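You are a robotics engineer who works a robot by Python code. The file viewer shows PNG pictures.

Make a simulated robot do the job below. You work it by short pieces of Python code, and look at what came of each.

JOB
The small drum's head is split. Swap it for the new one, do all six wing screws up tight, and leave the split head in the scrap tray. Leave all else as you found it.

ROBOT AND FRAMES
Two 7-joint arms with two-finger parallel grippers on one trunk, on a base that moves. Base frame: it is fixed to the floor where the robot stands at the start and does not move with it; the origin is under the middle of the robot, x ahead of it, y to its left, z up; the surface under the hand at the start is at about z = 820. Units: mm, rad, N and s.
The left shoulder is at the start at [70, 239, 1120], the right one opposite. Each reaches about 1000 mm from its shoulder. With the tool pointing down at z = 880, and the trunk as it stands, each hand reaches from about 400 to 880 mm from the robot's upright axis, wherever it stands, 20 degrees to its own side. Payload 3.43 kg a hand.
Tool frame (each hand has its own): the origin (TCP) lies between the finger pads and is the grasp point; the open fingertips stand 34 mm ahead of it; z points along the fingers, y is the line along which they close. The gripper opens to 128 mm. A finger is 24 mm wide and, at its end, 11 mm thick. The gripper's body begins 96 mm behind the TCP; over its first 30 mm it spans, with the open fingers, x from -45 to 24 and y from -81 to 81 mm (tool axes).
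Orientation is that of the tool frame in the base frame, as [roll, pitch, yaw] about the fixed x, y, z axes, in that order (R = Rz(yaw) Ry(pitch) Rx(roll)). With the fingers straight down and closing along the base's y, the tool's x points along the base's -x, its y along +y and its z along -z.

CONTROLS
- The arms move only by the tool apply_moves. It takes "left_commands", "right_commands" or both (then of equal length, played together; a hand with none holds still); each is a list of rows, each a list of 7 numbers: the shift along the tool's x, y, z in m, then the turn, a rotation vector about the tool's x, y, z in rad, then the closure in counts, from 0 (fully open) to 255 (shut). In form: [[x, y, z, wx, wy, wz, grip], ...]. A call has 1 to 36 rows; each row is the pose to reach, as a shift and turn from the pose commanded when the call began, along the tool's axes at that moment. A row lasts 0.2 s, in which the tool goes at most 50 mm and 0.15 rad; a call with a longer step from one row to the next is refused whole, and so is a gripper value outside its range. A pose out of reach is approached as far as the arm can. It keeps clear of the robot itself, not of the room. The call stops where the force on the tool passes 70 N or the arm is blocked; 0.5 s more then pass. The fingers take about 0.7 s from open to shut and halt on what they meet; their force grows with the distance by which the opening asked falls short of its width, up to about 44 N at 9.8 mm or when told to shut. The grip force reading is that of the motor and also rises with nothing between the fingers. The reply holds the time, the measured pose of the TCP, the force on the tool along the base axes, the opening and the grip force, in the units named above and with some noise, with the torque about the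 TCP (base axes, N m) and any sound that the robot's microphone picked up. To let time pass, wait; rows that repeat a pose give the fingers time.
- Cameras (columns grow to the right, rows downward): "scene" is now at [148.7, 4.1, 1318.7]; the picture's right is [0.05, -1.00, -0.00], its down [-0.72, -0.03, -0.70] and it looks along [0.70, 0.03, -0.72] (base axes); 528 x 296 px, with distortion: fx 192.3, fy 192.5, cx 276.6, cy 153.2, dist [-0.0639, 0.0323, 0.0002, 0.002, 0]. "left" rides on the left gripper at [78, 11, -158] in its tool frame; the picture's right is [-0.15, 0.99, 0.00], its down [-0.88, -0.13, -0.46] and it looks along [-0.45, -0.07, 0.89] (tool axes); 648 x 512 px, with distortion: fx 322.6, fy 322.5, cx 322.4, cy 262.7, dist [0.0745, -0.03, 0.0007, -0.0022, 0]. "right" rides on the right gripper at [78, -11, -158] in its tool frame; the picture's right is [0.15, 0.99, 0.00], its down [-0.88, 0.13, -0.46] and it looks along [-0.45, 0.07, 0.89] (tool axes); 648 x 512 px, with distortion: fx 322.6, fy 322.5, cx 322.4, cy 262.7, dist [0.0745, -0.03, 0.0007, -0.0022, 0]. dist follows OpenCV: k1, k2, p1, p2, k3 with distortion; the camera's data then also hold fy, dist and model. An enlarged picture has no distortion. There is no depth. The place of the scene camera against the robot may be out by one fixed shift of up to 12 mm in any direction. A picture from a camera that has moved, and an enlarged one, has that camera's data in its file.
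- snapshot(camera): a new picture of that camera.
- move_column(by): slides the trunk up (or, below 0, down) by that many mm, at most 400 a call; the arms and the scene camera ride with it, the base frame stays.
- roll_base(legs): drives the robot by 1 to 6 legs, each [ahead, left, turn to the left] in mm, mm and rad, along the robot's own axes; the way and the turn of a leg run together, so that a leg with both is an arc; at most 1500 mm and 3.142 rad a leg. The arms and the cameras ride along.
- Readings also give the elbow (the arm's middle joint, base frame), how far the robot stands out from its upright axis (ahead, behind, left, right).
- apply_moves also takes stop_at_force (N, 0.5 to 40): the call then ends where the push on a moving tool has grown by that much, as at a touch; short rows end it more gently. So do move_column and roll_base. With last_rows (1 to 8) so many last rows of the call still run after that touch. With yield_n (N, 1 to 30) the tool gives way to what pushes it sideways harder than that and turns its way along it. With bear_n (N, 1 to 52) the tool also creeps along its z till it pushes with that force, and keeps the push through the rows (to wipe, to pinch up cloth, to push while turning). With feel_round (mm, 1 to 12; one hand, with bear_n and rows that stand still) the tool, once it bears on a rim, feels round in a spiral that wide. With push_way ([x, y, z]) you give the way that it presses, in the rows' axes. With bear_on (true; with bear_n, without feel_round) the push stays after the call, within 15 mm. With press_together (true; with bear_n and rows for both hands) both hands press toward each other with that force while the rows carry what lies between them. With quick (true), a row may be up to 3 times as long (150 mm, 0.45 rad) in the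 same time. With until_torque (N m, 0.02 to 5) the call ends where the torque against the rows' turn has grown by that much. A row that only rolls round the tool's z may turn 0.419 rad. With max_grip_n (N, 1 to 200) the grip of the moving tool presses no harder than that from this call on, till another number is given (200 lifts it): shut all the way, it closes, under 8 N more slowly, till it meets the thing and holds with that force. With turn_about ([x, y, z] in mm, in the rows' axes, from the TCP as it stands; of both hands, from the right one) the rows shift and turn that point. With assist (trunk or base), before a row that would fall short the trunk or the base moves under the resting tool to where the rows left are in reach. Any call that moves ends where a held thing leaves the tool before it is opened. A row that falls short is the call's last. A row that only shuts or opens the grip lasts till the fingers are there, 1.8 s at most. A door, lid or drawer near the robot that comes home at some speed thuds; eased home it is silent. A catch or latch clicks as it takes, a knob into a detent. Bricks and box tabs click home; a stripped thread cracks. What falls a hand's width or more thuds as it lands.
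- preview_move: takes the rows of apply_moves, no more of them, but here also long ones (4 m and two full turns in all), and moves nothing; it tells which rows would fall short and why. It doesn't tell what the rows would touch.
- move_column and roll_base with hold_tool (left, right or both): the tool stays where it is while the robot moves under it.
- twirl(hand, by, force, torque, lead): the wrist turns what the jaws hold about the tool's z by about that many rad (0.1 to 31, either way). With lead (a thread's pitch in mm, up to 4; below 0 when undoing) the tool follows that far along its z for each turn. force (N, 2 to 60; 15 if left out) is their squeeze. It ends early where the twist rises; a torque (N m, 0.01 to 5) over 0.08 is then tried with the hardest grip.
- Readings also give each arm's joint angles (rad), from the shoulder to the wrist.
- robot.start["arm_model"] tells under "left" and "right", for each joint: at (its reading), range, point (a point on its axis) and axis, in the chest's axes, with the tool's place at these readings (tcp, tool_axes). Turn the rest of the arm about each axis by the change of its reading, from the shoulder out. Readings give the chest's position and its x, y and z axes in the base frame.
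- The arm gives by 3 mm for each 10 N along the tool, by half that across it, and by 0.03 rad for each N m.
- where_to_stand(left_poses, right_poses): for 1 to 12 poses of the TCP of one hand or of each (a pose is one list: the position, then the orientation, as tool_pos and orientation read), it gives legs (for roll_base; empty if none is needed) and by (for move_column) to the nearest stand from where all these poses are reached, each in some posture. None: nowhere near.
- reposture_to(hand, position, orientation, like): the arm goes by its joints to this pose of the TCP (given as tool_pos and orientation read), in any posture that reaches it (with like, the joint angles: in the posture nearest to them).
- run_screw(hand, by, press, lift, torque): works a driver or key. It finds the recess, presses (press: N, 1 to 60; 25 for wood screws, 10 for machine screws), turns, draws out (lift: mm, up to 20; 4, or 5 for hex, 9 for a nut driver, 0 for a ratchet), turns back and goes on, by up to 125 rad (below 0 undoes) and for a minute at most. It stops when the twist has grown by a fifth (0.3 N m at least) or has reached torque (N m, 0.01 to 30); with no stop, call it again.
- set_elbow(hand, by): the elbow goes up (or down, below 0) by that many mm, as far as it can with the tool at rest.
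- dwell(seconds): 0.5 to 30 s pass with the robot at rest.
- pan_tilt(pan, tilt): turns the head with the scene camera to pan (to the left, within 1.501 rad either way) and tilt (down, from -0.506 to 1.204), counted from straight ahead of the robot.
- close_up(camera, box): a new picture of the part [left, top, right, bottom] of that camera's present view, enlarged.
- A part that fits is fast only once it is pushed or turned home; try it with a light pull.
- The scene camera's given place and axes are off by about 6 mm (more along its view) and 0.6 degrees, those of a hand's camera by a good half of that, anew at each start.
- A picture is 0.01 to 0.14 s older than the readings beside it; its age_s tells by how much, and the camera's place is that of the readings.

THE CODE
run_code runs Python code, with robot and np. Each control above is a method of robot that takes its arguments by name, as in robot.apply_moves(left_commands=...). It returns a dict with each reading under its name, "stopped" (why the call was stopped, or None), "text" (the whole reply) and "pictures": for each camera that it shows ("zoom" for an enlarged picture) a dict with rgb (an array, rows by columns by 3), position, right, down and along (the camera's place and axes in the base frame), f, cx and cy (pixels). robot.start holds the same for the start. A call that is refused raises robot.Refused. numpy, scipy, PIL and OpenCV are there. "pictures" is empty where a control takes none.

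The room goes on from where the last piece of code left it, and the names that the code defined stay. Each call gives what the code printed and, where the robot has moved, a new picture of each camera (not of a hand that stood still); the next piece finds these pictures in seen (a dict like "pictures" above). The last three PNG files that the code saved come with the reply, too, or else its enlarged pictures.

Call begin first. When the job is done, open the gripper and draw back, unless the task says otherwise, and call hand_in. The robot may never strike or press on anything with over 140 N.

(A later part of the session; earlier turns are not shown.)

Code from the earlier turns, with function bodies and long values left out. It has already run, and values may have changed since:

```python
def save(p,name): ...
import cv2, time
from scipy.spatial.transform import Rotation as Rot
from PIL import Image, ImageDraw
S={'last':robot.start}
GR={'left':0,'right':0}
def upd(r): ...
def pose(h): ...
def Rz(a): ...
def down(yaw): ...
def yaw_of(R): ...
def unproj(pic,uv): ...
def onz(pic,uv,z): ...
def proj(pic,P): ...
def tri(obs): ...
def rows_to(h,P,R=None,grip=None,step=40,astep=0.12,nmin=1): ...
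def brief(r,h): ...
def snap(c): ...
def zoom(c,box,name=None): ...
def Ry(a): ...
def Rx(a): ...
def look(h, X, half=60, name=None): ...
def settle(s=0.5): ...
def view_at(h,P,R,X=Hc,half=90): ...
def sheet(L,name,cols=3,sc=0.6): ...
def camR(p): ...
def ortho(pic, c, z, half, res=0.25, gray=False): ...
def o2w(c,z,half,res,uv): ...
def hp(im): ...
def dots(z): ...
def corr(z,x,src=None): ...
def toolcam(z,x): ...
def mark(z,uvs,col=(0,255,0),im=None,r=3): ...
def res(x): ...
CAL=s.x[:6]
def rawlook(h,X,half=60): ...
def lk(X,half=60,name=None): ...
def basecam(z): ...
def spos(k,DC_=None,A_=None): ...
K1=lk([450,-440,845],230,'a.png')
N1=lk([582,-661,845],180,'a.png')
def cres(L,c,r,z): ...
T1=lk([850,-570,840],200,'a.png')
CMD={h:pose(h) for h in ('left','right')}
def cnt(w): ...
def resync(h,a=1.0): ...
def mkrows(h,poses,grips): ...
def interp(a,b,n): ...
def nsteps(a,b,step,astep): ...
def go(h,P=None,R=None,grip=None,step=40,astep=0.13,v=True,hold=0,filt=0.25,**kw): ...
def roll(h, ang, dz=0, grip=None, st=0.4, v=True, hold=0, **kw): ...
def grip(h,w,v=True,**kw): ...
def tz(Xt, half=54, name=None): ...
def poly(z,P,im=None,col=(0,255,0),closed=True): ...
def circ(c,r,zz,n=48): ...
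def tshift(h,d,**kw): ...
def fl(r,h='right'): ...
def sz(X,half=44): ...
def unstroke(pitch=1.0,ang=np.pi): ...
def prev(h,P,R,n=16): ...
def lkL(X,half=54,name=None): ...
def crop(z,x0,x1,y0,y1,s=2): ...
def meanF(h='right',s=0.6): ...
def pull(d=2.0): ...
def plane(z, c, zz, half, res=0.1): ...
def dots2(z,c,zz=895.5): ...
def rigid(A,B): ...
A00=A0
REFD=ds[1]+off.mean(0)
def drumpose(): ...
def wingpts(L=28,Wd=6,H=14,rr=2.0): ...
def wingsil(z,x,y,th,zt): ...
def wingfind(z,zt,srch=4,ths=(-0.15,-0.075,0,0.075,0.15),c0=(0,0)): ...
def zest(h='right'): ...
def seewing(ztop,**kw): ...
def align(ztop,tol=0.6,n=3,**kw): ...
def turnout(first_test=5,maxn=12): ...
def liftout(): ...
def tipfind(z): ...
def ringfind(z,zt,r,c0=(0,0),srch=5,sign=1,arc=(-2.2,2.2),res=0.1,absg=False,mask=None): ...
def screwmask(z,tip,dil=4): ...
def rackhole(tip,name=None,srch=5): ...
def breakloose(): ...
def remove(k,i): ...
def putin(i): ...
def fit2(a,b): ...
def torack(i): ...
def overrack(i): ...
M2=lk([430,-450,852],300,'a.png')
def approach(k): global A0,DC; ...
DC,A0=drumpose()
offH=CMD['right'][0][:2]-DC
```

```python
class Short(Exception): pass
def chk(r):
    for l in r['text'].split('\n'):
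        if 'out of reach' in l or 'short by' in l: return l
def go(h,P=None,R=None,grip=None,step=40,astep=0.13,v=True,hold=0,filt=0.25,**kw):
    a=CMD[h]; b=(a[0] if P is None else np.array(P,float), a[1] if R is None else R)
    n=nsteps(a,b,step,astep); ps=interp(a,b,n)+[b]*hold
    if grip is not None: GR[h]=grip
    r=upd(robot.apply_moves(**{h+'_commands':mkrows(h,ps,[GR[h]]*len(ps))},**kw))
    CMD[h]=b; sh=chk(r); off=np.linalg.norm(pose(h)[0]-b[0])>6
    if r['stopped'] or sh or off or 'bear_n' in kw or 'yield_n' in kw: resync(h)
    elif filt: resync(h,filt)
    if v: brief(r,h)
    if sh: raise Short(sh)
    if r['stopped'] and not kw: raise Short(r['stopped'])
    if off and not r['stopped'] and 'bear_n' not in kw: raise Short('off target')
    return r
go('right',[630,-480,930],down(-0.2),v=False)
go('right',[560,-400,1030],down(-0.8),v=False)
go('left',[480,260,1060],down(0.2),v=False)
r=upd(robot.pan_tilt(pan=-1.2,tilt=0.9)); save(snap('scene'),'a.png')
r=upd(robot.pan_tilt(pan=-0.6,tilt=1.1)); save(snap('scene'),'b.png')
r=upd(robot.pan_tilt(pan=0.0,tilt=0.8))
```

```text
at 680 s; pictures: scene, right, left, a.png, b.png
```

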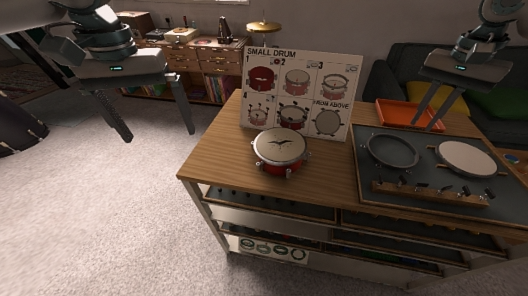

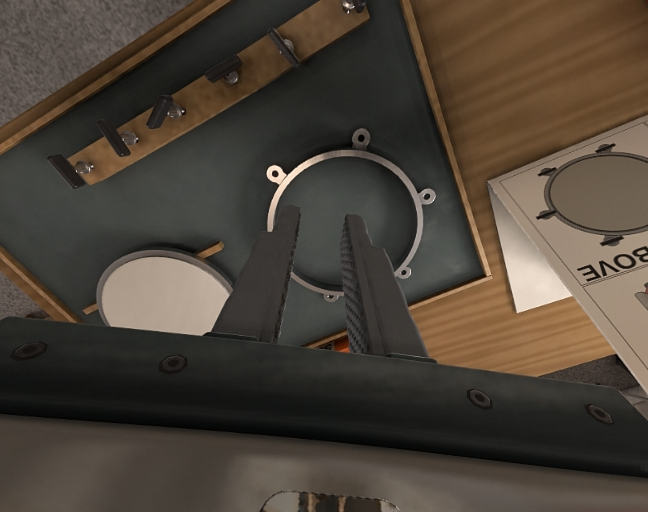

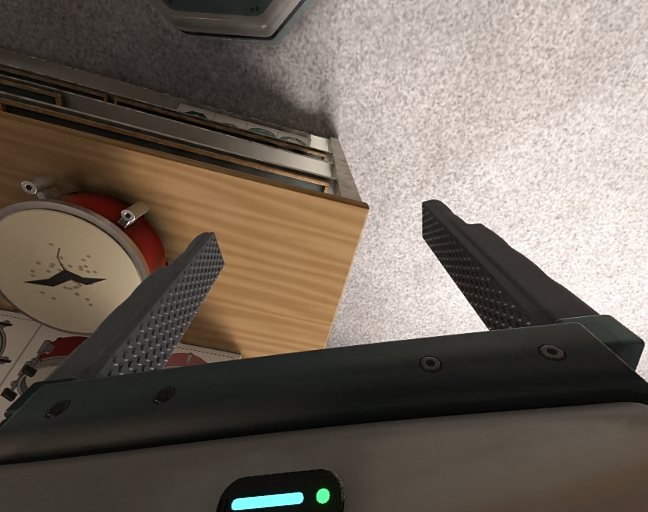

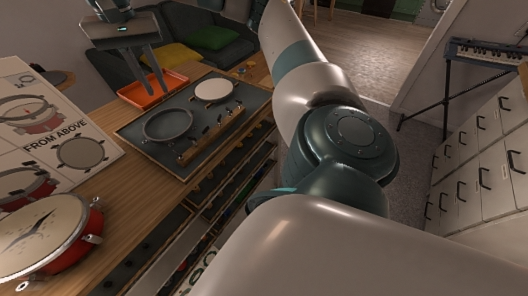

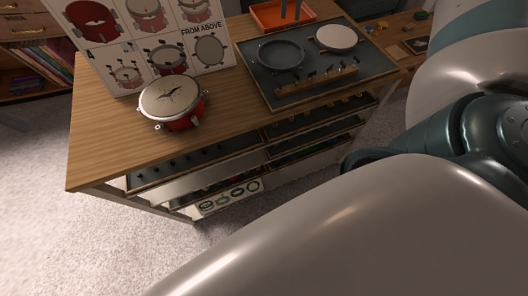

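```python
upd(robot.pan_tilt(pan=-1.5,tilt=0.9)); pa=snap('scene'); Image.fromarray(cv2.resize(pa['rgb'],None,fx=2,fy=2,interpolation=cv2.INTER_CUBIC)).save('a.png')
upd(robot.pan_tilt(pan=-1.2,tilt=0.9)); pb=snap('scene')
print('cabinet foot',onz(pb,[(420,232),(433,150)],0),'stand foot',onz(pb,[(398,130),(440,128)],0),'wall',onz(pb,[(392,112)],0))
upd(robot.pan_tilt(pan=0.0,tilt=0.8));
```

```text
cabinet foot [[ -682.836  -767.354     0.   ]
 [ -851.244 -1593.786    -0.   ]] stand foot [[ -552.335 -1749.219     0.   ]
 [ -953.642 -1938.566     0.   ]] wall [[ -495.71 -2018.87     0.  ]]
at 685 s; pictures: scene, a.png
```

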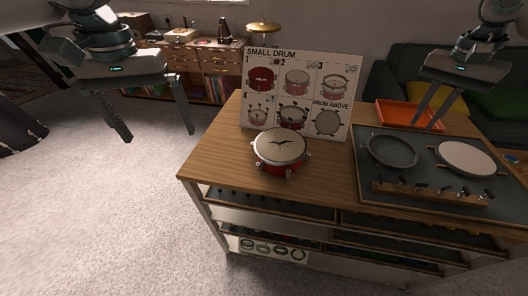

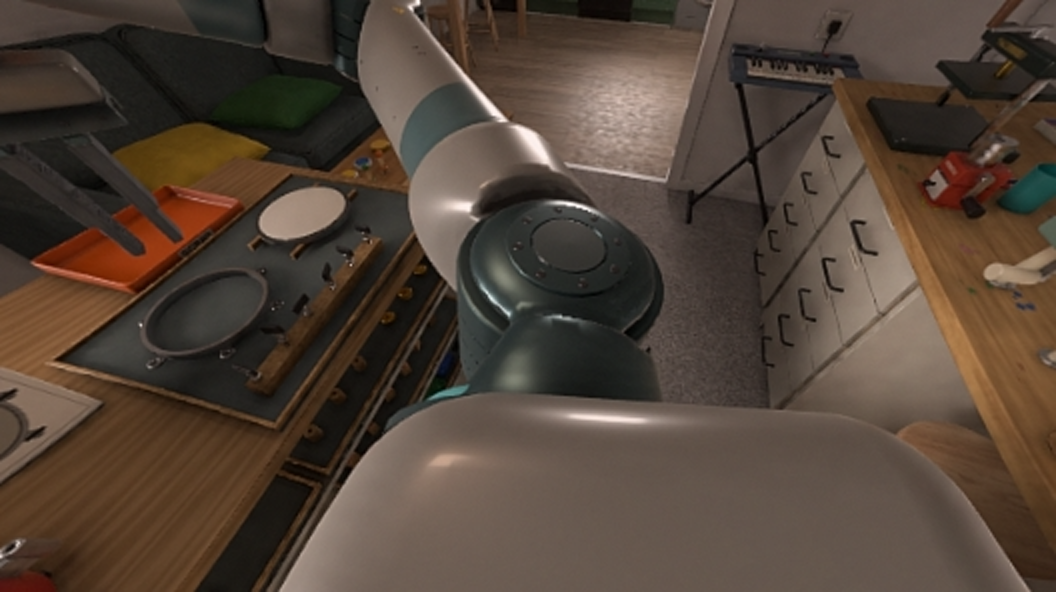

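```python
print('stool',onz(pa,[(449,217),(470,260)],500))
ALP=np.radians(15)
def sq(c,zc,w,axis,extra=0.0,rr=85.0):
    # poses of both hands whose inner finger corners touch a ring of radius rr at height zc; axis = direction of the left hand from the centre
    out={}
    for h,a in (('left',axis),('right',axis+np.pi)):
        u=np.array([np.cos(a),np.sin(a),0]); R=down(a)@Ry(ALP)
        corner=np.array([c[0],c[1],zc])+u*(np.sqrt(rr**2-(w/2)**2)+extra)
        out[h]=(corner-R@np.array([12,0,34.]),R)
    return out
def go2(T,grip=None,step=35,astep=0.12,v=True,hold=0,filt=0.25,**kw):
    n=max(nsteps(CMD[h],T[h],step,astep) for h in T); cm={}
    for h in T:
        if grip is not None: GR[h]=grip
        ps=interp(CMD[h],T[h],n)+[T[h]]*hold; cm[h+'_commands']=mkrows(h,ps,[GR[h]]*len(ps))
    r=upd(robot.apply_moves(**cm,**kw)); sh=chk(r)
    for h in T:
        CMD[h]=(np.array(T[h][0],float),T[h][1]); off=np.linalg.norm(pose(h)[0]-T[h][0])>6
        if r['stopped'] or sh or off or 'bear_n' in kw: resync(h)
        elif filt: resync(h,filt)
        if v: brief(r,h)
    if sh: raise Short(sh)
    if r['stopped'] and not kw: raise Short(r['stopped'])
    return r
def prev2(T,n=20):
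    return robot.preview_move(**{h+'_commands':mkrows(h,interp(CMD[h],T[h],n),[GR[h]]*n) for h in T})['text']
T=sq(DC,960,90,np.pi/2,20); print(T); print(prev2(T))
TH=-0.185
nn=np.array([np.cos(TH),np.sin(TH)]);tt=np.array([-np.sin(TH),np.cos(TH)])
trc=onz(T1,[(176,150),(445,180),(412,333),(195,302)],842)[:,:2]; print(trc,trc@nn,trc@tt)
TRC=trc.mean(0);print(TRC,TRC@nn,TRC@tt)
def p6(P,R): return [*map(float,P),*map(float,Rot.from_matrix(R).as_euler('xyz'))]
Ts=[sq(TRC,z_,90,np.pi/2+TH) for z_ in (830,900)]
print(robot.where_to_stand(left_poses=[p6(*t['left']) for t in Ts],right_poses=[p6(*t['right']) for t in Ts]))
```

```text
stool [[-668.816 -429.3    500.   ]
 [-663.451 -265.883  500.   ]]
{'left': (array([597.772,  91.925, 989.736]), array([[-0.   , -1.   , -0.   ],
       [-0.966,  0.   , -0.259],
       [ 0.259,  0.   , -0.966]])), 'right': (array([ 597.772, -133.079,  989.736]), array([[ 0.   ,  1.   ,  0.   ],
       [ 0.966, -0.   ,  0.259],
       [ 0.259,  0.   , -0.966]]))}
every row is in reach
[[ 729.46  -674.157]
 [ 765.183 -448.653]
 [ 965.721 -481.79 ]
 [ 913.249 -718.306]] [ 841.021  834.655 1037.866 1029.795] [-528.471 -300.245 -295.928 -538.06 ]
[ 843.403 -580.726] 935.834349145925 -415.6760053807969
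{'stopped': None, 'text': 'legs: None\nby: None', 'legs': None, 'by': None, 'pictures': {}}
at 685 s; pictures: scene
```

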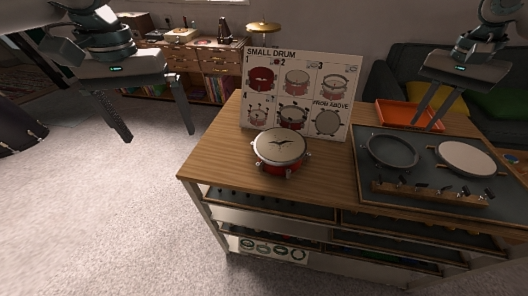

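```python
go2(sq(DC,990,90,np.pi/2,40),grip=cnt(90))
print(S['last']['left_joint angles'],S['last']['right_joint angles'])
for d in (780,810,840,870):
    for dy in (0,60):
        print(d,dy,prev2(sq([d,dy],830,90,np.pi/2))[:330])
```

```text
left stop: None t 687.9 pos [599.3, 109.6, 1019.4] ori [3.138, -0.258, -1.573] F [-0.2, -0.2, -0.3] T [0.02, 0.02, 0.04] w 89.9 gf 0.1
right stop: None t 687.9 pos [597.6, -152.3, 1020.0] ori [3.141, -0.262, 1.569] F [-0.1, -0.1, -0.5] T [-0.01, -0.03, -0.04] w 89.3 gf 0.1
[1.791, 0.618, -1.531, 1.752, -1.258, 1.464, -0.421] [1.691, 0.696, -1.384, 1.773, -1.309, 1.573, -0.456]
780 0 every row is in reach
780 60 every row is in reach
810 0 every row is in reach
810 60 every row is in reach
840 0 left hand would fall short: row 20 (row 20: the arm is stretched; short by 6.0 mm and 0.0 rad; no clear posture reaches the last pose from here; it does with the base 100.0 mm ahead and 0.0 to the left; it does with the tool turned by [0.0, -0.244, 0.07] rad about the base axes; with assist the robot looks for a place from which
840 60 right hand would fall short: row 20 (row 20: the arm is stretched; short by 17.0 mm and 0.0 rad; no clear posture reaches the last pose from here; it does with the base 100.0 mm ahead and 0.0 to the left; it does with the tool turned by [0.367, -0.349, -0.087] rad about the base axes; with assist the robot looks for a place from
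870 0 left hand would fall short: row 18, 19, 20 (row 18: the arm is stretched; short by 9.0 mm and 0.0 rad; no clear posture reaches the last pose from here; it does with the base 100.0 mm ahead and 0.0 to the left; it does with the tool turned by [0.0, -0.506, 0.14] rad about the base axes; with assist the robot looks for a place fr
870 60 left hand would fall short: row 18, 19, 20 (row 18: the arm is stretched; short by 5.0 mm and 0.0 rad; no clear posture reaches the last pose from here; it does with the base 100.0 mm ahead and 0.0 to the left; it does with the tool turned by [0.0, -0.506, 0.14] rad about the base axes; with assist the robot looks for a place fr
at 688 s; pictures: scene, right, left
```

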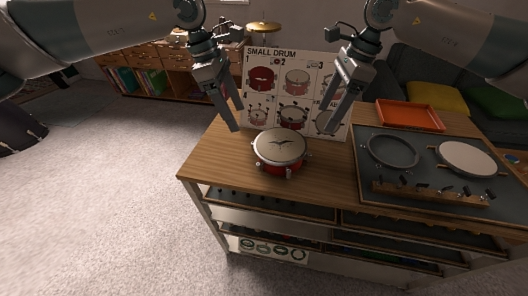

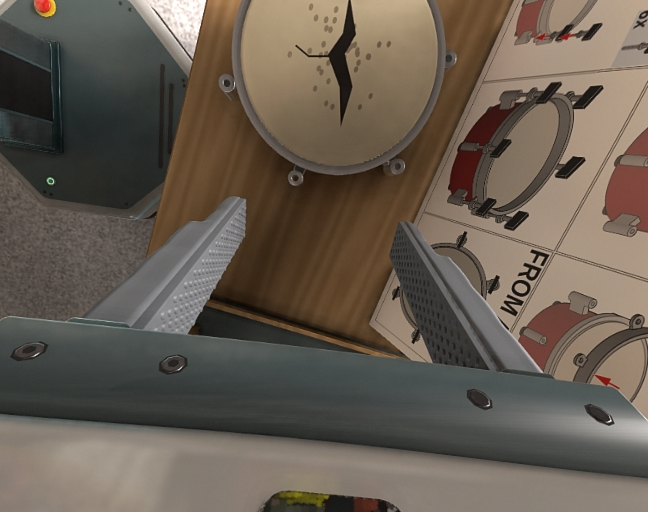

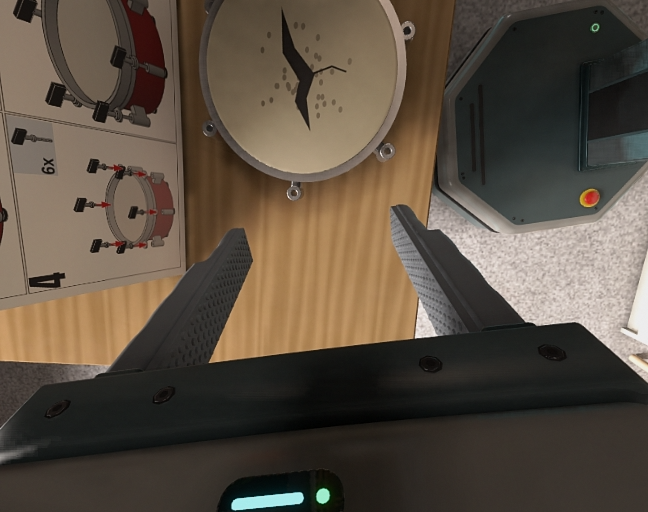

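```python
sl=robot.start['pictures']['left']; ss=robot.start['pictures']['scene']
X,e=tri([(sl,(365,123)),(ss,(231,252))]);print('foot',X,e,X[:2]@nn)
X,e=tri([(sl,(455,168)),(ss,(185,174))]);print('top corner',X,e,X[:2]@nn)
X,e=tri([(sl,(396,156)),(ss,(210,196))]);print('shelf corner',X,e,X[:2]@nn)
print('foot on floor',onz(sl,(365,123),0)[0,:2]@nn)
X,e=tri([(sl,(212,50)),(M2,(463,57))]);print('base corner R',X,e)
X,e=tri([(sl,(298,43)),(M2,(557,73))]);print('base corner L',X,e)
print(onz(sl,[(212,50),(298,43)],150),onz(sl,[(212,50),(298,43)],30))
pl=snap('left'); pr=snap('right'); pr['tool']=pose('right'); pr=corr(pr,CAL)
zoom('scene',[160,150,400,290],'a.png');
Z4=lk([*DC,893],130); c,th,n=rigid(REFD,dots2(Z4,DC)); print(c,np.degrees(th),n)
im=poly(Z4,circ(c,85,892,90)); im=poly(Z4,circ(c,77,895.5,90),im)
for k in 'ABCDEF': im=poly(Z4,circ(spos(k,c,A00+th),7,871),im,(255,0,0))
Image.fromarray(im).save('b.png')
```

```text
foot [516.361 301.152  49.32 ] [6.406198257650816, 6.406198257650767] 452.1539814924594
top corner [518.495 317.592 827.49 ] [4.617802187030604, 4.617802187030546] 451.2276439999699
shelf corner [519.449 270.97  695.403] [1.64227650782618, 1.6422765078261468] 460.7408266150827
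foot on floor 459.5509252532745
base corner R [ 273.775 -111.705  172.095] [1.3566951565283645, 1.356695156528216]
base corner L [280.805 119.724 168.208] [9.567331256407854, 9.567331256407845]
[[ 272.094 -117.471  150.   ]
 [ 288.2    119.189  150.   ]] [[ 255.525 -149.037   30.   ]
 [ 273.421  113.92    30.   ]]
[597.961 -21.25 ] 0.8197014793474123 21
at 688 s; pictures: a.png, b.png
```

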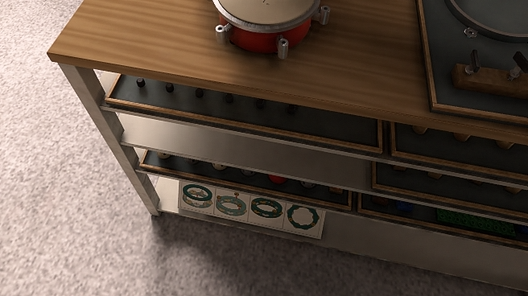

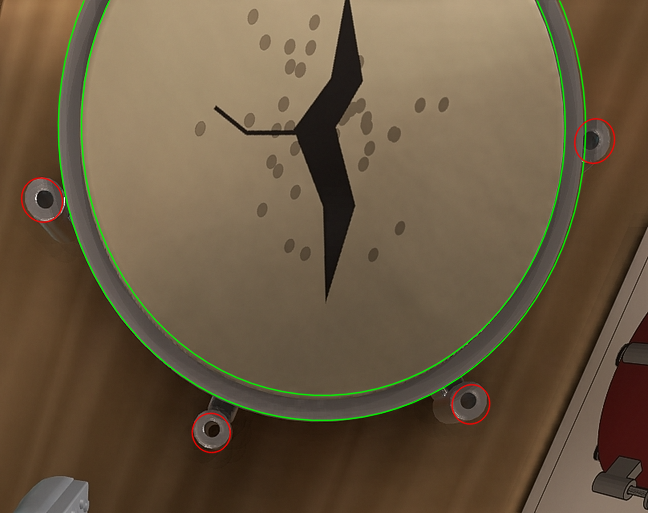

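```python
DC=(DC+c)/2
go2(sq(DC,920,90,np.pi/2,10),v=False)
go2(sq(DC,885.5,90,np.pi/2,8),step=6,stop_at_force=4);settle()
z=tz([12,0,34],110,'a.png')
p,R=pose('left'); z=lkL(p+R@[12,0,34],110,'b.png')
zoom('scene',[225,100,335,190],'c.png');
```

```text
left stop: None t 691.0 pos [596.2, 78.9, 914.1] ori [3.14, -0.26, -1.576] F [-0.7, 0.4, 0.2] T [-0.02, -0.02, 0.01] w 89.9 gf 0.0
right stop: None t 691.0 pos [597.9, -121.5, 915.0] ori [3.141, -0.264, 1.573] F [-0.2, 0.4, -0.6] T [0.05, 0.0, 0.01] w 89.3 gf 0.1
at 692 s; pictures: scene, right, left, a.png, b.png, c.png
```

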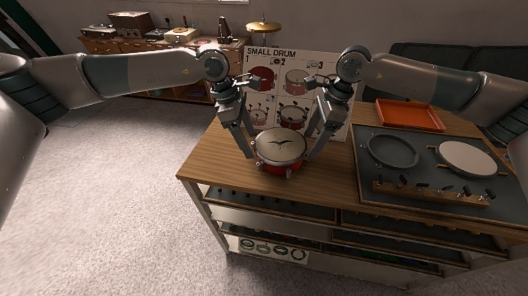

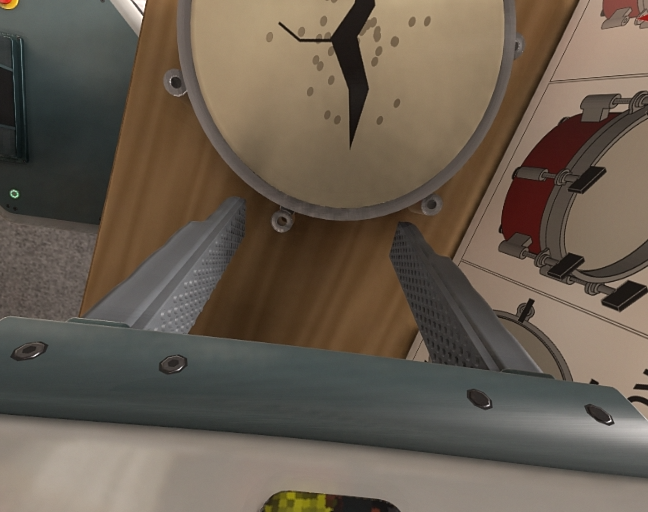

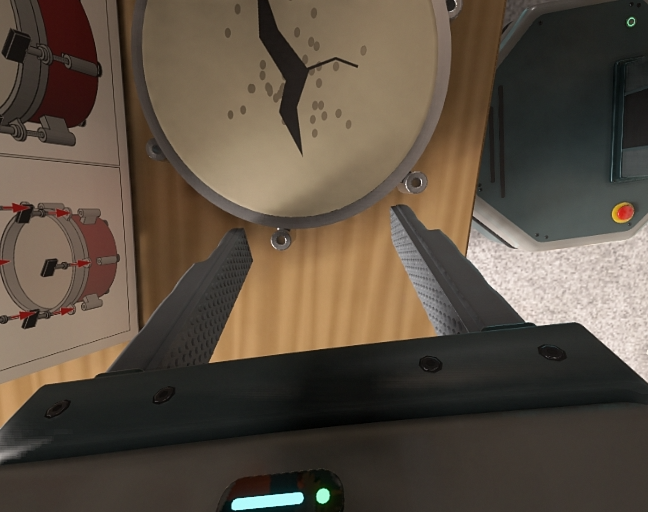

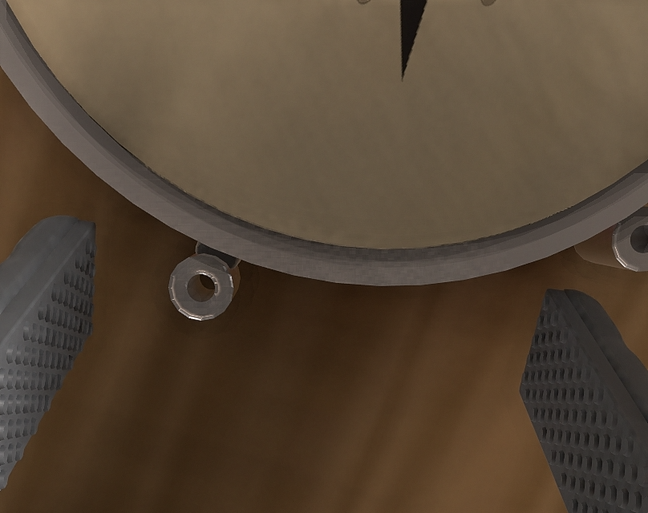

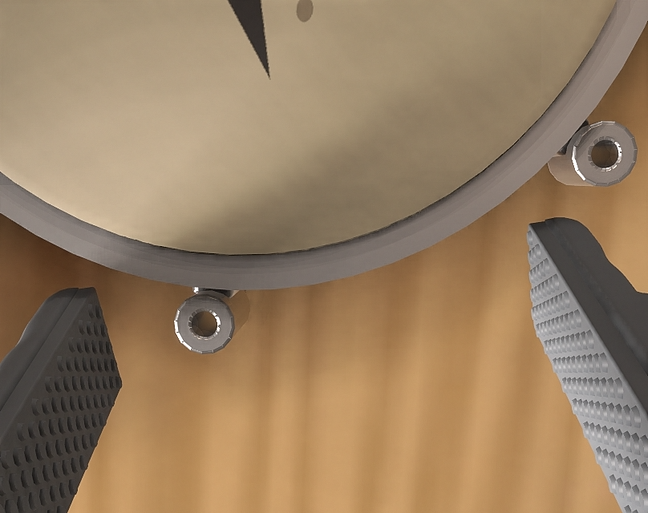

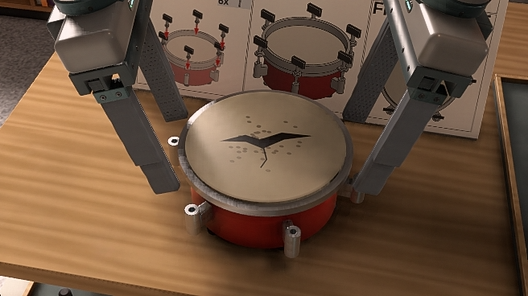

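```python
go2(sq(DC,885.5,90,np.pi/2,0.5),step=2,filt=0)
def mid(): 
    return 0.5*sum(CMD[h][0]+CMD[h][1]@np.array([12,0,34.]) for h in ('left','right'))
def carry(d,turn=0.0,F=10,step=15,hold=1,v=True,**kw):
    m=mid(); pr,Rr=CMD['right']; ta=[float(x) for x in Rr.T@(m-pr)]
    d=np.array(d,float); n=int(max(1,np.ceil(np.linalg.norm(d)/step),np.ceil(abs(turn)/0.05))); cm={}
    for h in ('left','right'):
        R=CMD[h][1]; rows=[[*map(float,R.T@d/1000*k/n),*map(float,R.T@np.array([0,0,turn*k/n])),GR[h]] for k in range(1,n+1)]
        cm[h+'_commands']=rows+[rows[-1]]*hold
    r=upd(robot.apply_moves(**cm,bear_n=F,press_together=True,turn_about=ta,**kw))
    for h in ('left','right'):
        resync(h)
        if v: brief(r,h)
    if chk(r): raise Short(chk(r))
    return r
r=carry([0,0,0],hold=6); print(r['text'])
```

```text
left stop: None t 692.7 pos [598.1, 71.5, 916.8] ori [3.14, -0.26, -1.576] F [-0.1, 0.5, -1.5] T [0.01, 0.01, 0.02] w 89.9 gf 0.0
right stop: None t 692.7 pos [596.6, -113.3, 915.6] ori [3.141, -0.264, 1.573] F [0.0, -0.5, 0.2] T [-0.01, -0.01, 0.0] w 89.3 gf 0.1
left stop: None t 694.2 pos [598.0, 69.2, 915.7] ori [-3.138, -0.255, -1.569] F [0.1, 10.1, 0.6] T [0.3, 0.0, 0.14] w 90.5 gf 1.0
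right stop: None t 694.2 pos [598.3, -112.2, 915.2] ori [-3.141, -0.25, 1.567] F [-1.4, -10.2, 0.7] T [-0.27, -0.02, -0.02] w 89.4 gf 0.0
clock: 694.2
left_tool_pos: [598.0, 69.2, 915.7]
left_orientation: [-3.138, -0.255, -1.569]
left_contact_force: [0.1, 10.1, 0.6]
left_mean force: [0.57, 8.01, 0.81]
left_torque: [0.3, 0.0, 0.14]
left_grip_width: 90.5
left_gripper_force: 1.0
left_joint angles: [1.656, 0.552, -1.614, 1.791, -1.421, 1.314, -0.342]
left_elbow: [452.2, 437.7, 1147.0]
right_tool_pos: [598.3, -112.2, 915.2]
right_orientation: [-3.141, -0.25, 1.567]
right_contact_force: [-1.4, -10.2, 0.7]
right_mean force: [-0.35, -7.96, 0.53]
right_torque: [-0.27, -0.02, -0.02]
right_grip_width: 89.4
right_gripper_force: 0.0
right_joint angles: [1.553, 0.635, -1.47, 1.815, -1.47, 1.429, -0.391]
right_elbow: [435.6, -469.4, 1113.2]
left joints allow a turn about the tool's z of: [2.618, -3.84]
right joints allow a turn about the tool's z of: [3.316, -2.618]
trunk travel left (down, up): [-598.0, 342.0]
robot x, y, heading: [0.6, -1.3, -0.002]
stands out: [663.0, 299.0, 504.0, 540.0]
chest position: [5.4, 0.1, 1118.2]
chest axes: [[1.0, 0.0, -0.0044], [0.0, 1.0, 0.0001], [0.0044, -0.0001, 1.0]]
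head pan, tilt: [-0.002, 0.799]
at 694 s; pictures: scene, right, left
```

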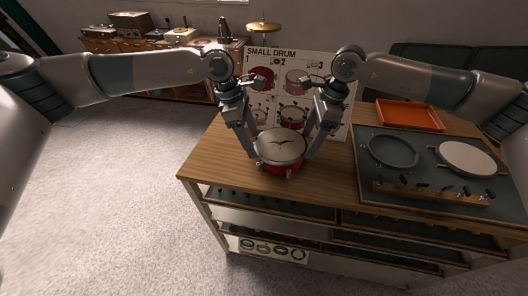

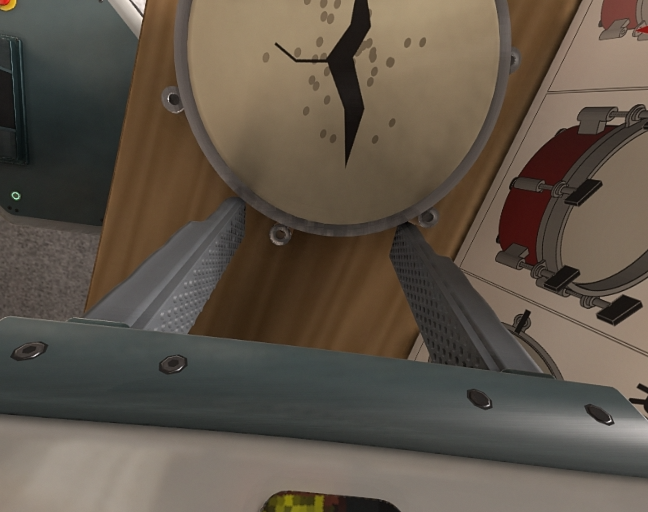

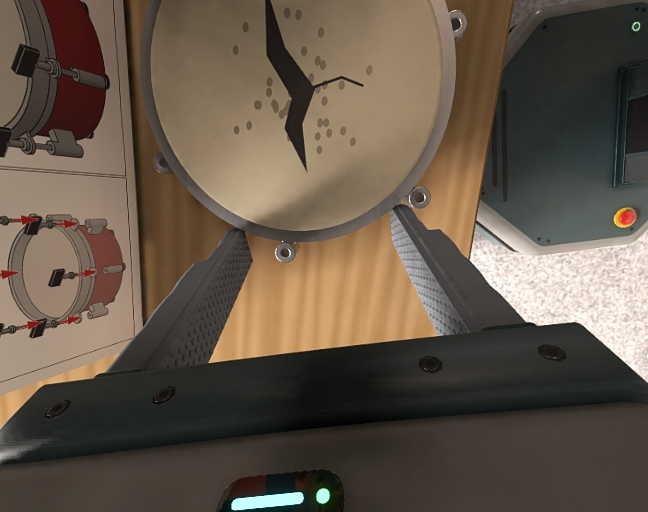

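```python
Tn=sq(DC,885.5,90,np.pi/2)
for h in Tn: CMD[h]=(CMD[h][0],Tn[h][1])
def carry(d,turn=0.0,F=10,step=15,hold=1,v=True,**kw):
    m=mid(); pr,Rr=CMD['right']; ta=[float(x) for x in Rr.T@(m-pr)]
    d=np.array(d,float); n=int(max(1,np.ceil(np.linalg.norm(d)/step),np.ceil(abs(turn)/0.05))); cm={}
    for h in ('left','right'):
        R=CMD[h][1]; rows=[[*map(float,R.T@d/1000*k/n),*map(float,R.T@np.array([0,0,turn*k/n])),GR[h]] for k in range(1,n+1)]
        cm[h+'_commands']=rows+[rows[-1]]*hold
    r=upd(robot.apply_moves(**cm,bear_n=F,press_together=True,turn_about=ta,**kw))
    for h in ('left','right'):
        CMD[h]=(pose(h)[0],Rz(turn)@CMD[h][1])
        if v: brief(r,h)
    if chk(r): raise Short(chk(r))
    return r
r=carry([0,0,20],step=3)
zoom('scene',[225,100,335,190],'c.png');
```

```text
left stop: None t 696.2 pos [598.6, 71.0, 935.1] ori [-3.138, -0.253, -1.569] F [-0.3, 10.2, -0.6] T [0.28, 0.05, 0.12] w 90.5 gf 1.4
right stop: None t 696.2 pos [598.2, -112.0, 933.7] ori [3.141, -0.248, 1.569] F [-1.4, -10.3, -0.8] T [-0.3, 0.0, -0.02] w 89.4 gf 0.5
at 696 s; pictures: scene, right, left, c.png
```

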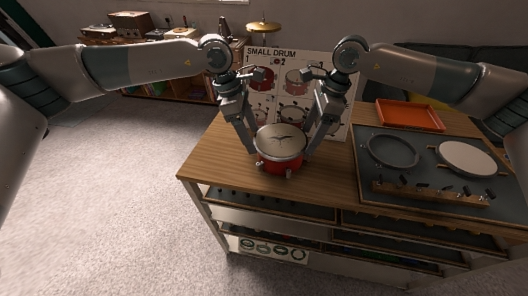

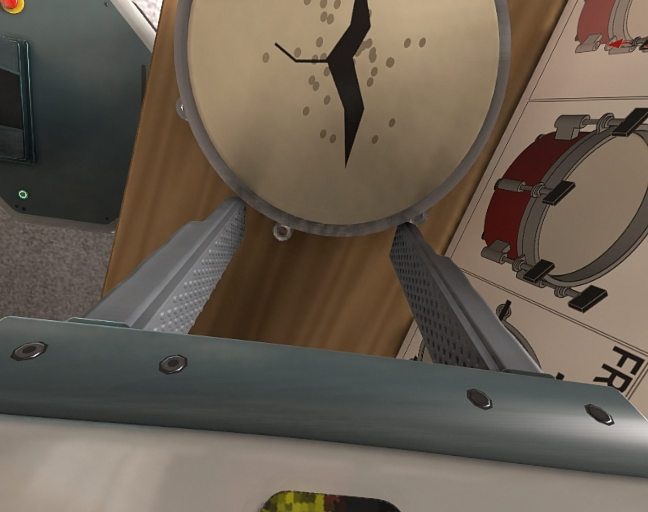

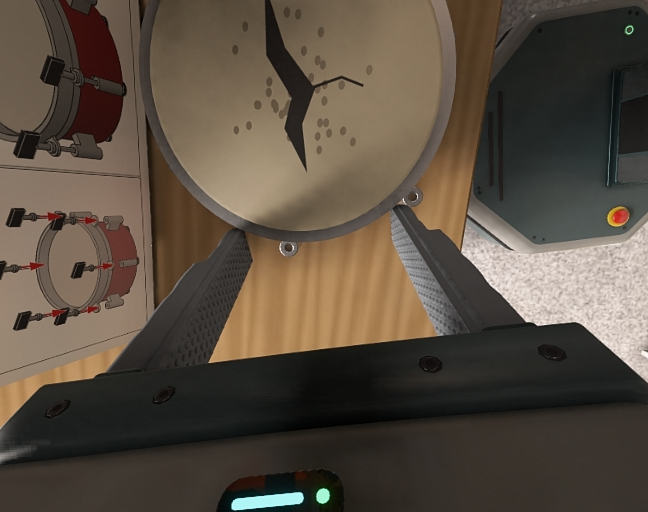

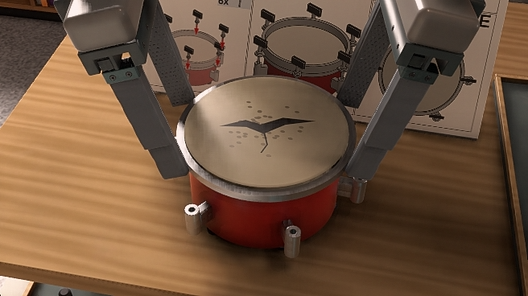

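```python
r=carry([0,20,50],step=10,v=False)
def base(): return np.array(S['last']['robot x, y, heading'],float)
def drive(legs,**kw):
    b0=base(); r=upd(robot.roll_base(legs=legs,**kw)); b1=base()
    for h in ('left','right'):
        CMD[h]=(pose(h)[0],Rz(b1[2]-b0[2])@CMD[h][1]); brief(r,h)
    print('base',b1,'n,t',b1[:2]@nn,b1[:2]@tt)
    if r['stopped']: raise Short(r['stopped'])
    return r
r=drive([[0,0,TH-base()[2]]])
r=drive([[0,-425,0]])
print(mid())
```

```text
left stop: None t 701.0 pos [605.6, -19.8, 985.5] ori [-3.137, -0.253, -1.75] F [3.0, 9.8, -0.6] T [0.31, -0.05, 0.1] w 90.5 gf 1.1
right stop: None t 701.0 pos [570.9, -199.3, 984.9] ori [-3.14, -0.248, 1.384] F [-1.8, -10.2, -0.8] T [-0.34, 0.0, -0.06] w 89.6 gf 0.4
base [-0.1   -0.8   -0.186] n,t 0.04886360175940983 -0.8047436538569893
left stop: None t 716.3 pos [525.3, -445.7, 985.3] ori [-3.137, -0.253, -1.748] F [2.2, 9.8, 0.3] T [0.25, -0.02, 0.18] w 90.5 gf 1.6
right stop: None t 716.3 pos [492.0, -625.1, 984.6] ori [-3.142, -0.251, 1.386] F [-1.9, -9.9, -0.5] T [-0.28, 0.01, -0.04] w 89.9 gf 1.1
base [ -83.2   -428.      -0.183] n,t -3.0511797024336205 -436.0010668592721
[ 508.65  -535.4    955.214]
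at 716 s; pictures: scene, right, left
```

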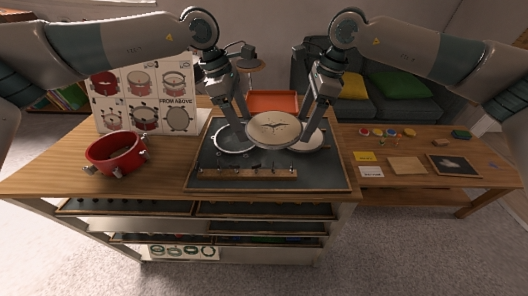

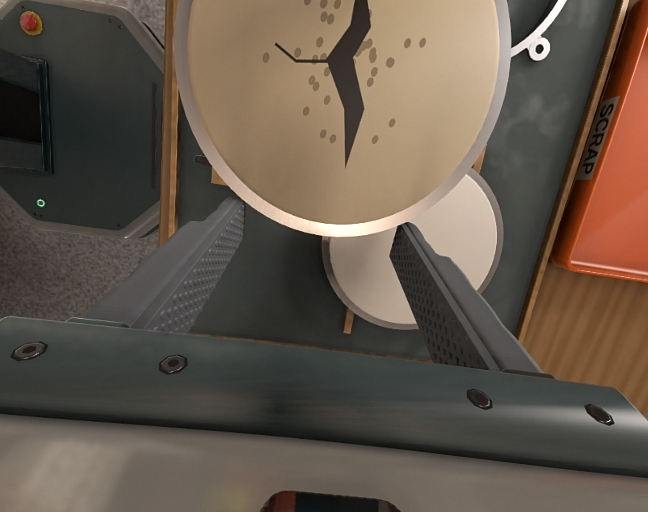

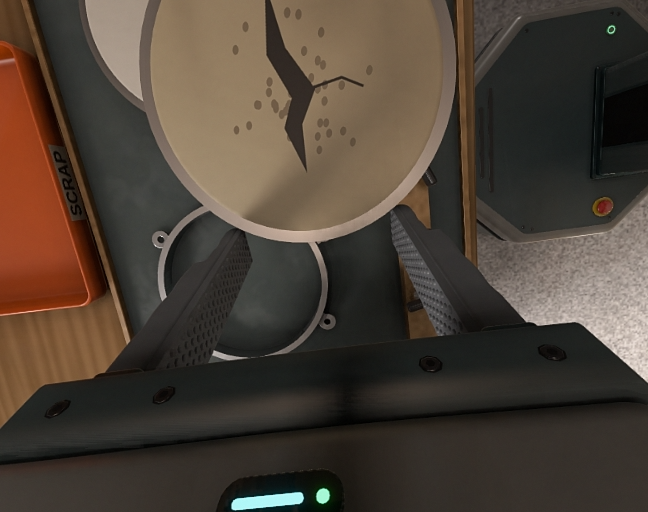

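```python
pr=snap('right'); pr['tool']=pose('right'); pr=corr(pr,CAL); sc=snap('scene')
print('edge n',onz(pr,[(168,40),(161,235)],820)[:,:2]@nn)
print('scene edge n',onz(sc,[(100,198),(350,201)],820)[:,:2]@nn,'feet',onz(sc,[(140,264),(318,267)],0)[:,:2]@nn)
print('tray near right corner',(lambda X:(X,X[:2]@nn,X[:2]@tt))(onz(pr,[(562,266)],842)[0]))
r=drive([[70,8,0]])
```

```text
edge n [452.47  449.974]
scene edge n [440.855 436.557] feet [457.006 452.337]
tray near right corner (array([ 727.735, -678.158,  842.   ]), np.float64(840.0618941428621), np.float64(-532.7218852656647))
left stop: None t 719.8 pos [597.4, -451.2, 985.1] ori [-3.139, -0.253, -1.748] F [3.0, 9.6, 0.3] T [0.26, -0.02, 0.1] w 90.5 gf 1.5
right stop: None t 719.8 pos [563.7, -631.0, 984.7] ori [-3.142, -0.251, 1.386] F [-1.5, -9.5, 1.0] T [-0.28, 0.07, -0.05] w 89.9 gf 1.2
base [ -10.5   -429.7     -0.183] n,t 68.72099482538188 -424.2991454978549
at 720 s; pictures: scene, right, left
```

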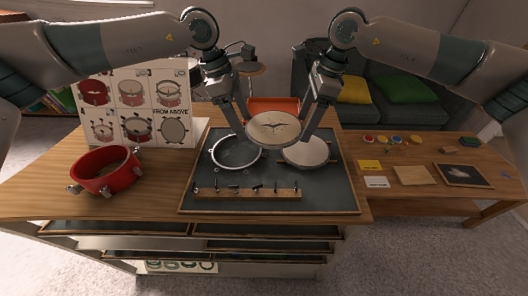

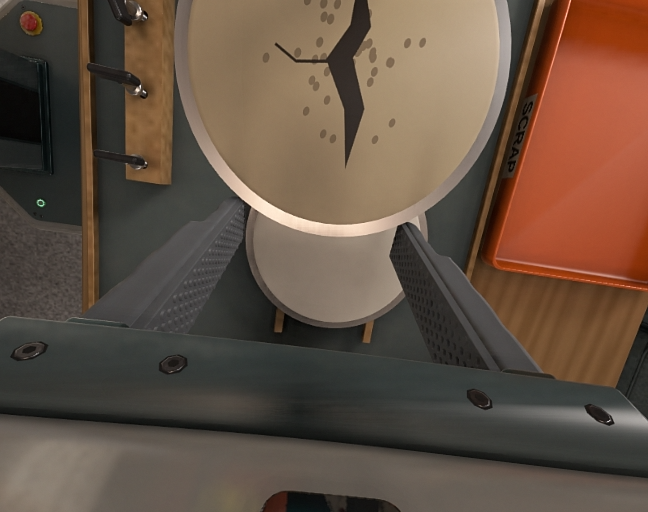

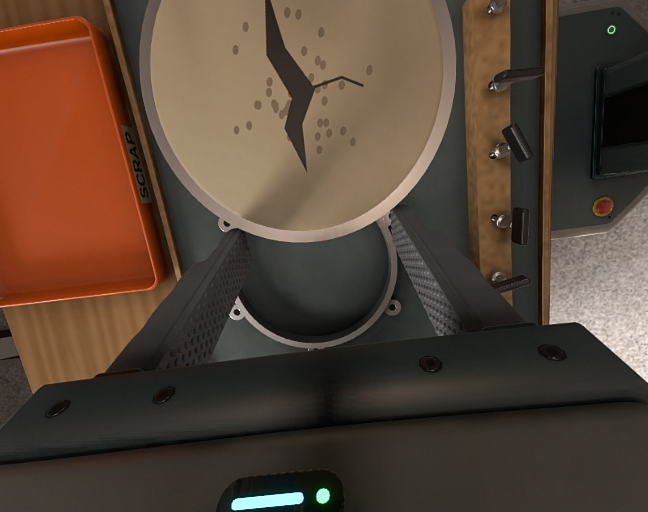

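```python
r=drive([[48,5,0]])
def shifted(d): return {h:(CMD[h][0]+np.array(d,float),CMD[h][1]) for h in CMD}
d=np.r_[TRC,830]-mid(); print(d, prev2(shifted(d)), prev2(shifted(d+[0,0,60])))
```

```text
left stop: None t 722.0 pos [643.1, -455.0, 984.8] ori [-3.137, -0.253, -1.748] F [1.8, 9.1, -0.5] T [0.24, -0.08, 0.06] w 90.5 gf 1.5
right stop: None t 722.0 pos [611.2, -634.9, 985.4] ori [-3.141, -0.246, 1.388] F [-1.1, -9.9, 0.7] T [-0.3, 0.02, -0.07] w 89.9 gf 1.0
base [  40.2  -436.7    -0.18] n,t 119.84348846703091 -421.8536100023948
[ 216.253  -35.776 -125.364] every row is in reach every row is in reach
at 722 s; pictures: scene, right, left
```

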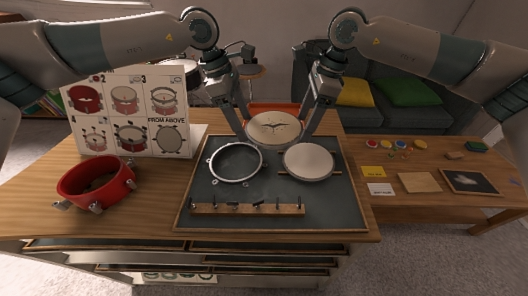

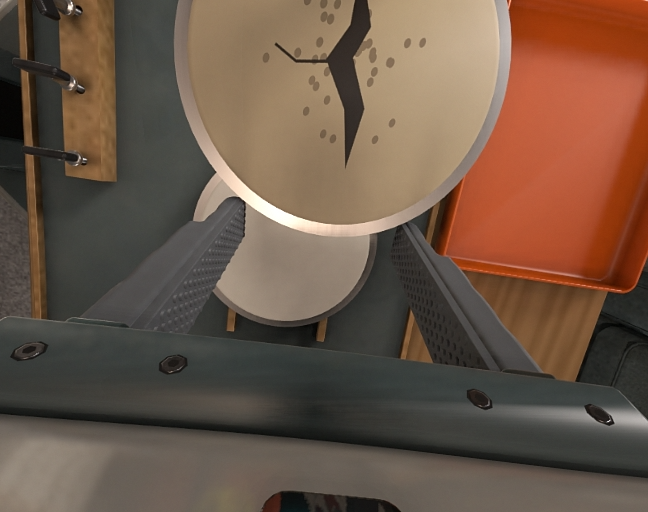

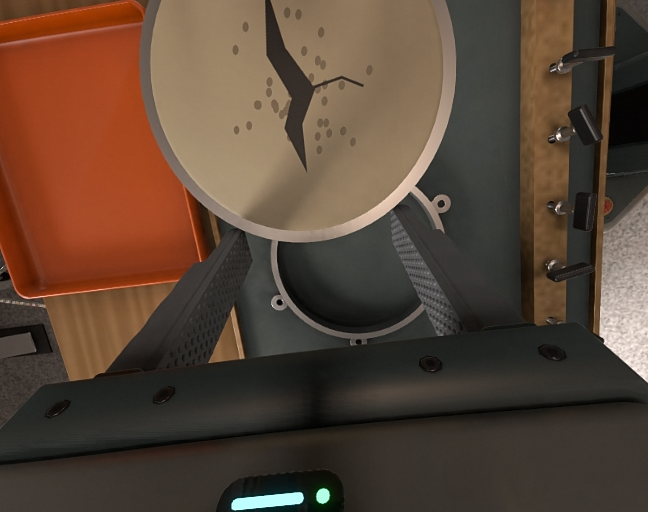

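```python
pr=snap('right'); pr['tool']=pose('right'); pr=corr(pr,CAL)
X,e=tri([(pr,(632,291)),(T1,(194,303))]); print(X,e,X[:2]@nn,X[:2]@tt)
d=np.r_[TRC,955]-mid()
r=carry(d*0.7,step=12)
el=np.array(r['left_elbow']); print('elbow n,t,z',el[:2]@nn,el[:2]@tt,el[2]); wr=CMD['left'][0]-CMD['left'][1][:,2]*236; print('wrist',wr[:2]@nn,wr[:2]@tt,wr[2])
```

```text
[ 899.408 -709.709  858.534] [1.1994842835708153, 1.1994842835704618] 1014.6089172590221 -532.1556037131487
left stop: None t 725.3 pos [795.1, -481.1, 985.8] ori [-3.139, -0.254, -1.748] F [1.8, 9.0, -0.7] T [0.27, -0.06, 0.12] w 90.5 gf 1.9
right stop: None t 725.3 pos [762.4, -660.6, 985.0] ori [-3.141, -0.249, 1.385] F [-2.3, -8.3, -0.2] T [-0.31, 0.04, 0.05] w 89.9 gf 0.9
elbow n,t,z 599.3770281940899 -61.699498160204364 1171.9
wrist 869.6017245857338 -265.55494321147205 1213.75849500422
at 725 s; pictures: scene, right, left
```

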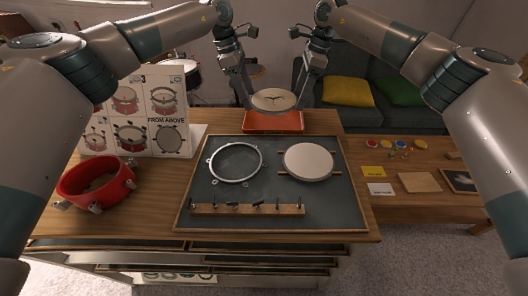

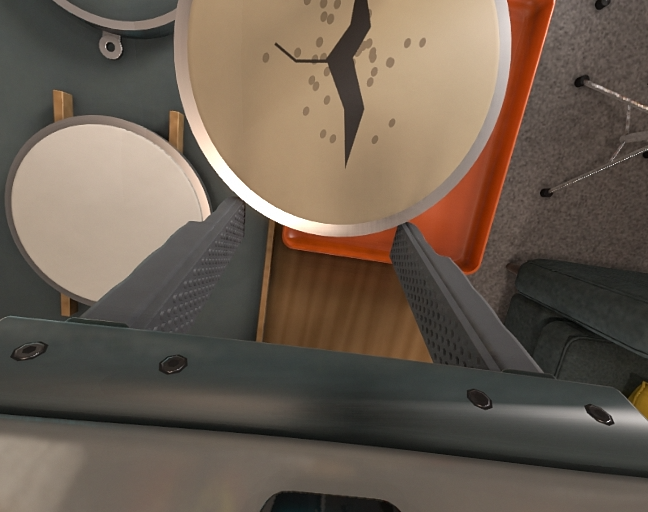

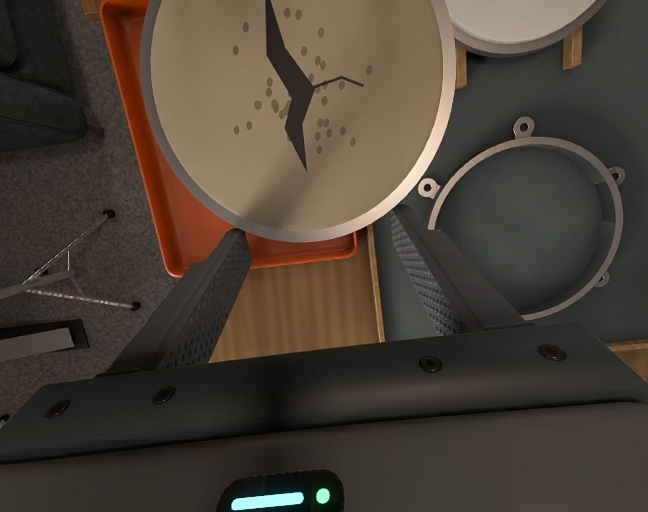

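```python
pr2=snap('right'); pr2['tool']=pose('right'); pr2=corr(pr2,CAL); pl2=snap('left')
for zz in (842,850,858):
    print(zz,'far n: now',(onz(pr2,[(482,255),(545,35)],zz)[:,:2]@nn),'before',(onz(pr,[(640,275)],zz)[:,:2]@nn),'T1',onz(T1,[(300,319)],zz)[:,:2]@nn,
      '| right t',onz(pr2,[(340,257)],zz)[:,:2]@tt,onz(T1,[(172,175)],zz)[:,:2]@tt,'| left t',onz(pl2,[(300,265)],zz)[:,:2]@tt,onz(T1,[(430,260)],zz)[:,:2]@tt,'| near n',onz(pr2,[(283,234)],zz)[:,:2]@nn,onz(T1,[(380,183)],zz)[:,:2]@nn)
print(mid()[:2]@nn,mid()[:2]@tt)
```

```text
842 far n: now [1032.945 1035.195] before [1035.948] T1 [1037.008] | right t [-538.217] [-536.047] | left t [-295.153] [-296.119] | near n [840.459] [846.345]
850 far n: now [1028.449 1030.641] before [1027.319] T1 [1027.791] | right t [-536.625] [-532.526] | left t [-296.879] [-297.472] | near n [841.025] [841.001]
858 far n: now [1023.954 1026.086] before [1018.691] T1 [1018.575] | right t [-535.033] [-529.005] | left t [-298.605] [-298.825] | near n [841.59] [835.658]
870.4674838427751 -417.8607956873056
at 725 s; pictures: none, as the robot has not moved
```

```python
TRC=934.7*nn-416.5*tt
r=carry(np.r_[TRC,930]-mid(),step=10,v=False)
r=carry(np.r_[TRC,870]-mid(),step=8)
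el=np.array(r['left_elbow']); print('elbow n,t,z',el[:2]@nn,el[:2]@tt,el[2]); print(mid()[:2]@nn,mid()[:2]@tt,mid()[2])
```

```text
left stop: None t 729.2 pos [859.7, -492.2, 900.5] ori [-3.139, -0.251, -1.748] F [1.9, 10.0, -0.2] T [0.27, -0.07, 0.1] w 90.5 gf 1.8
right stop: None t 729.2 pos [827.0, -670.1, 899.2] ori [-3.139, -0.249, 1.383] F [-2.3, -9.4, -0.1] T [-0.28, 0.09, 0.0] w 89.9 gf 1.4
elbow n,t,z 615.6424331303226 -135.56800702738255 1127.8
935.859814928827 -416.10209300288557 870.114350447402
at 729 s; pictures: scene, right, left
```

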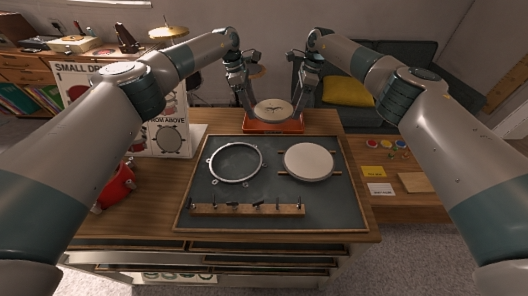

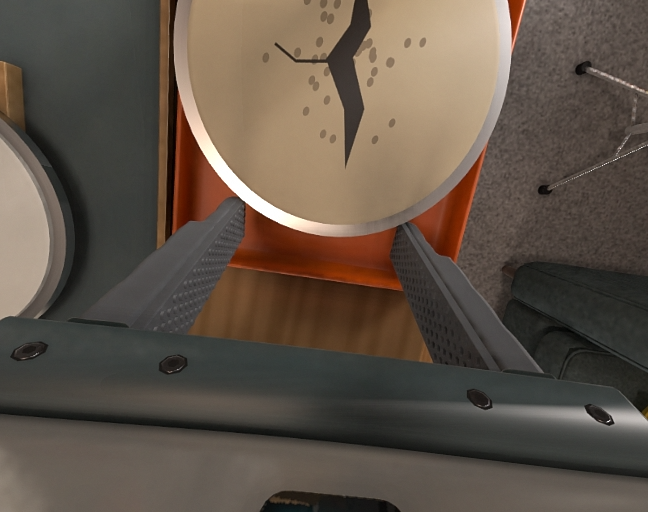

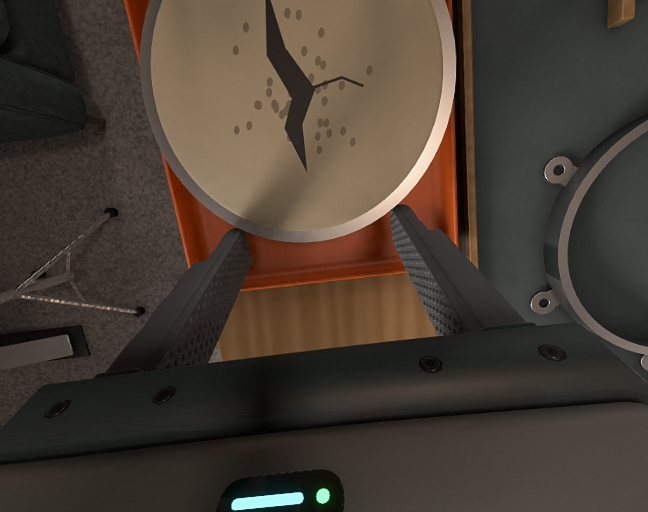

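```python
def fz2():
    r=settle(0.6); return r['left_contact_force'][2],r['right_contact_force'][2]
for zt_ in (852,845,838,834,832,830,828.5):
    r=carry([0,0,zt_-mid()[2]],step=3,v=False); f=fz2(); print(mid(),f,S['last']['left_contact_force'])
    if max(f)>1.5: break
```

```text
[ 843.    -580.35   852.064] (-0.1, -1.0) [2.1, 10.3, -0.1]
[ 843.05  -581.2    844.564] (0.0, 0.3) [2.2, 9.9, 0.0]
[ 842.75  -581.     838.414] (0.3, -0.4) [2.8, 10.4, 0.3]
[ 842.5   -580.6    834.664] (-0.7, -0.2) [2.2, 8.3, -0.7]
[ 842.6   -581.     830.864] (-0.8, 0.0) [2.0, 9.8, -0.8]
[ 843.4   -580.35   830.964] (-0.3, -0.6) [2.0, 10.6, -0.3]
[ 843.35  -580.75   830.514] (3.5, 4.3) [2.5, 10.7, 3.5]
at 741 s; pictures: scene, right, left
```

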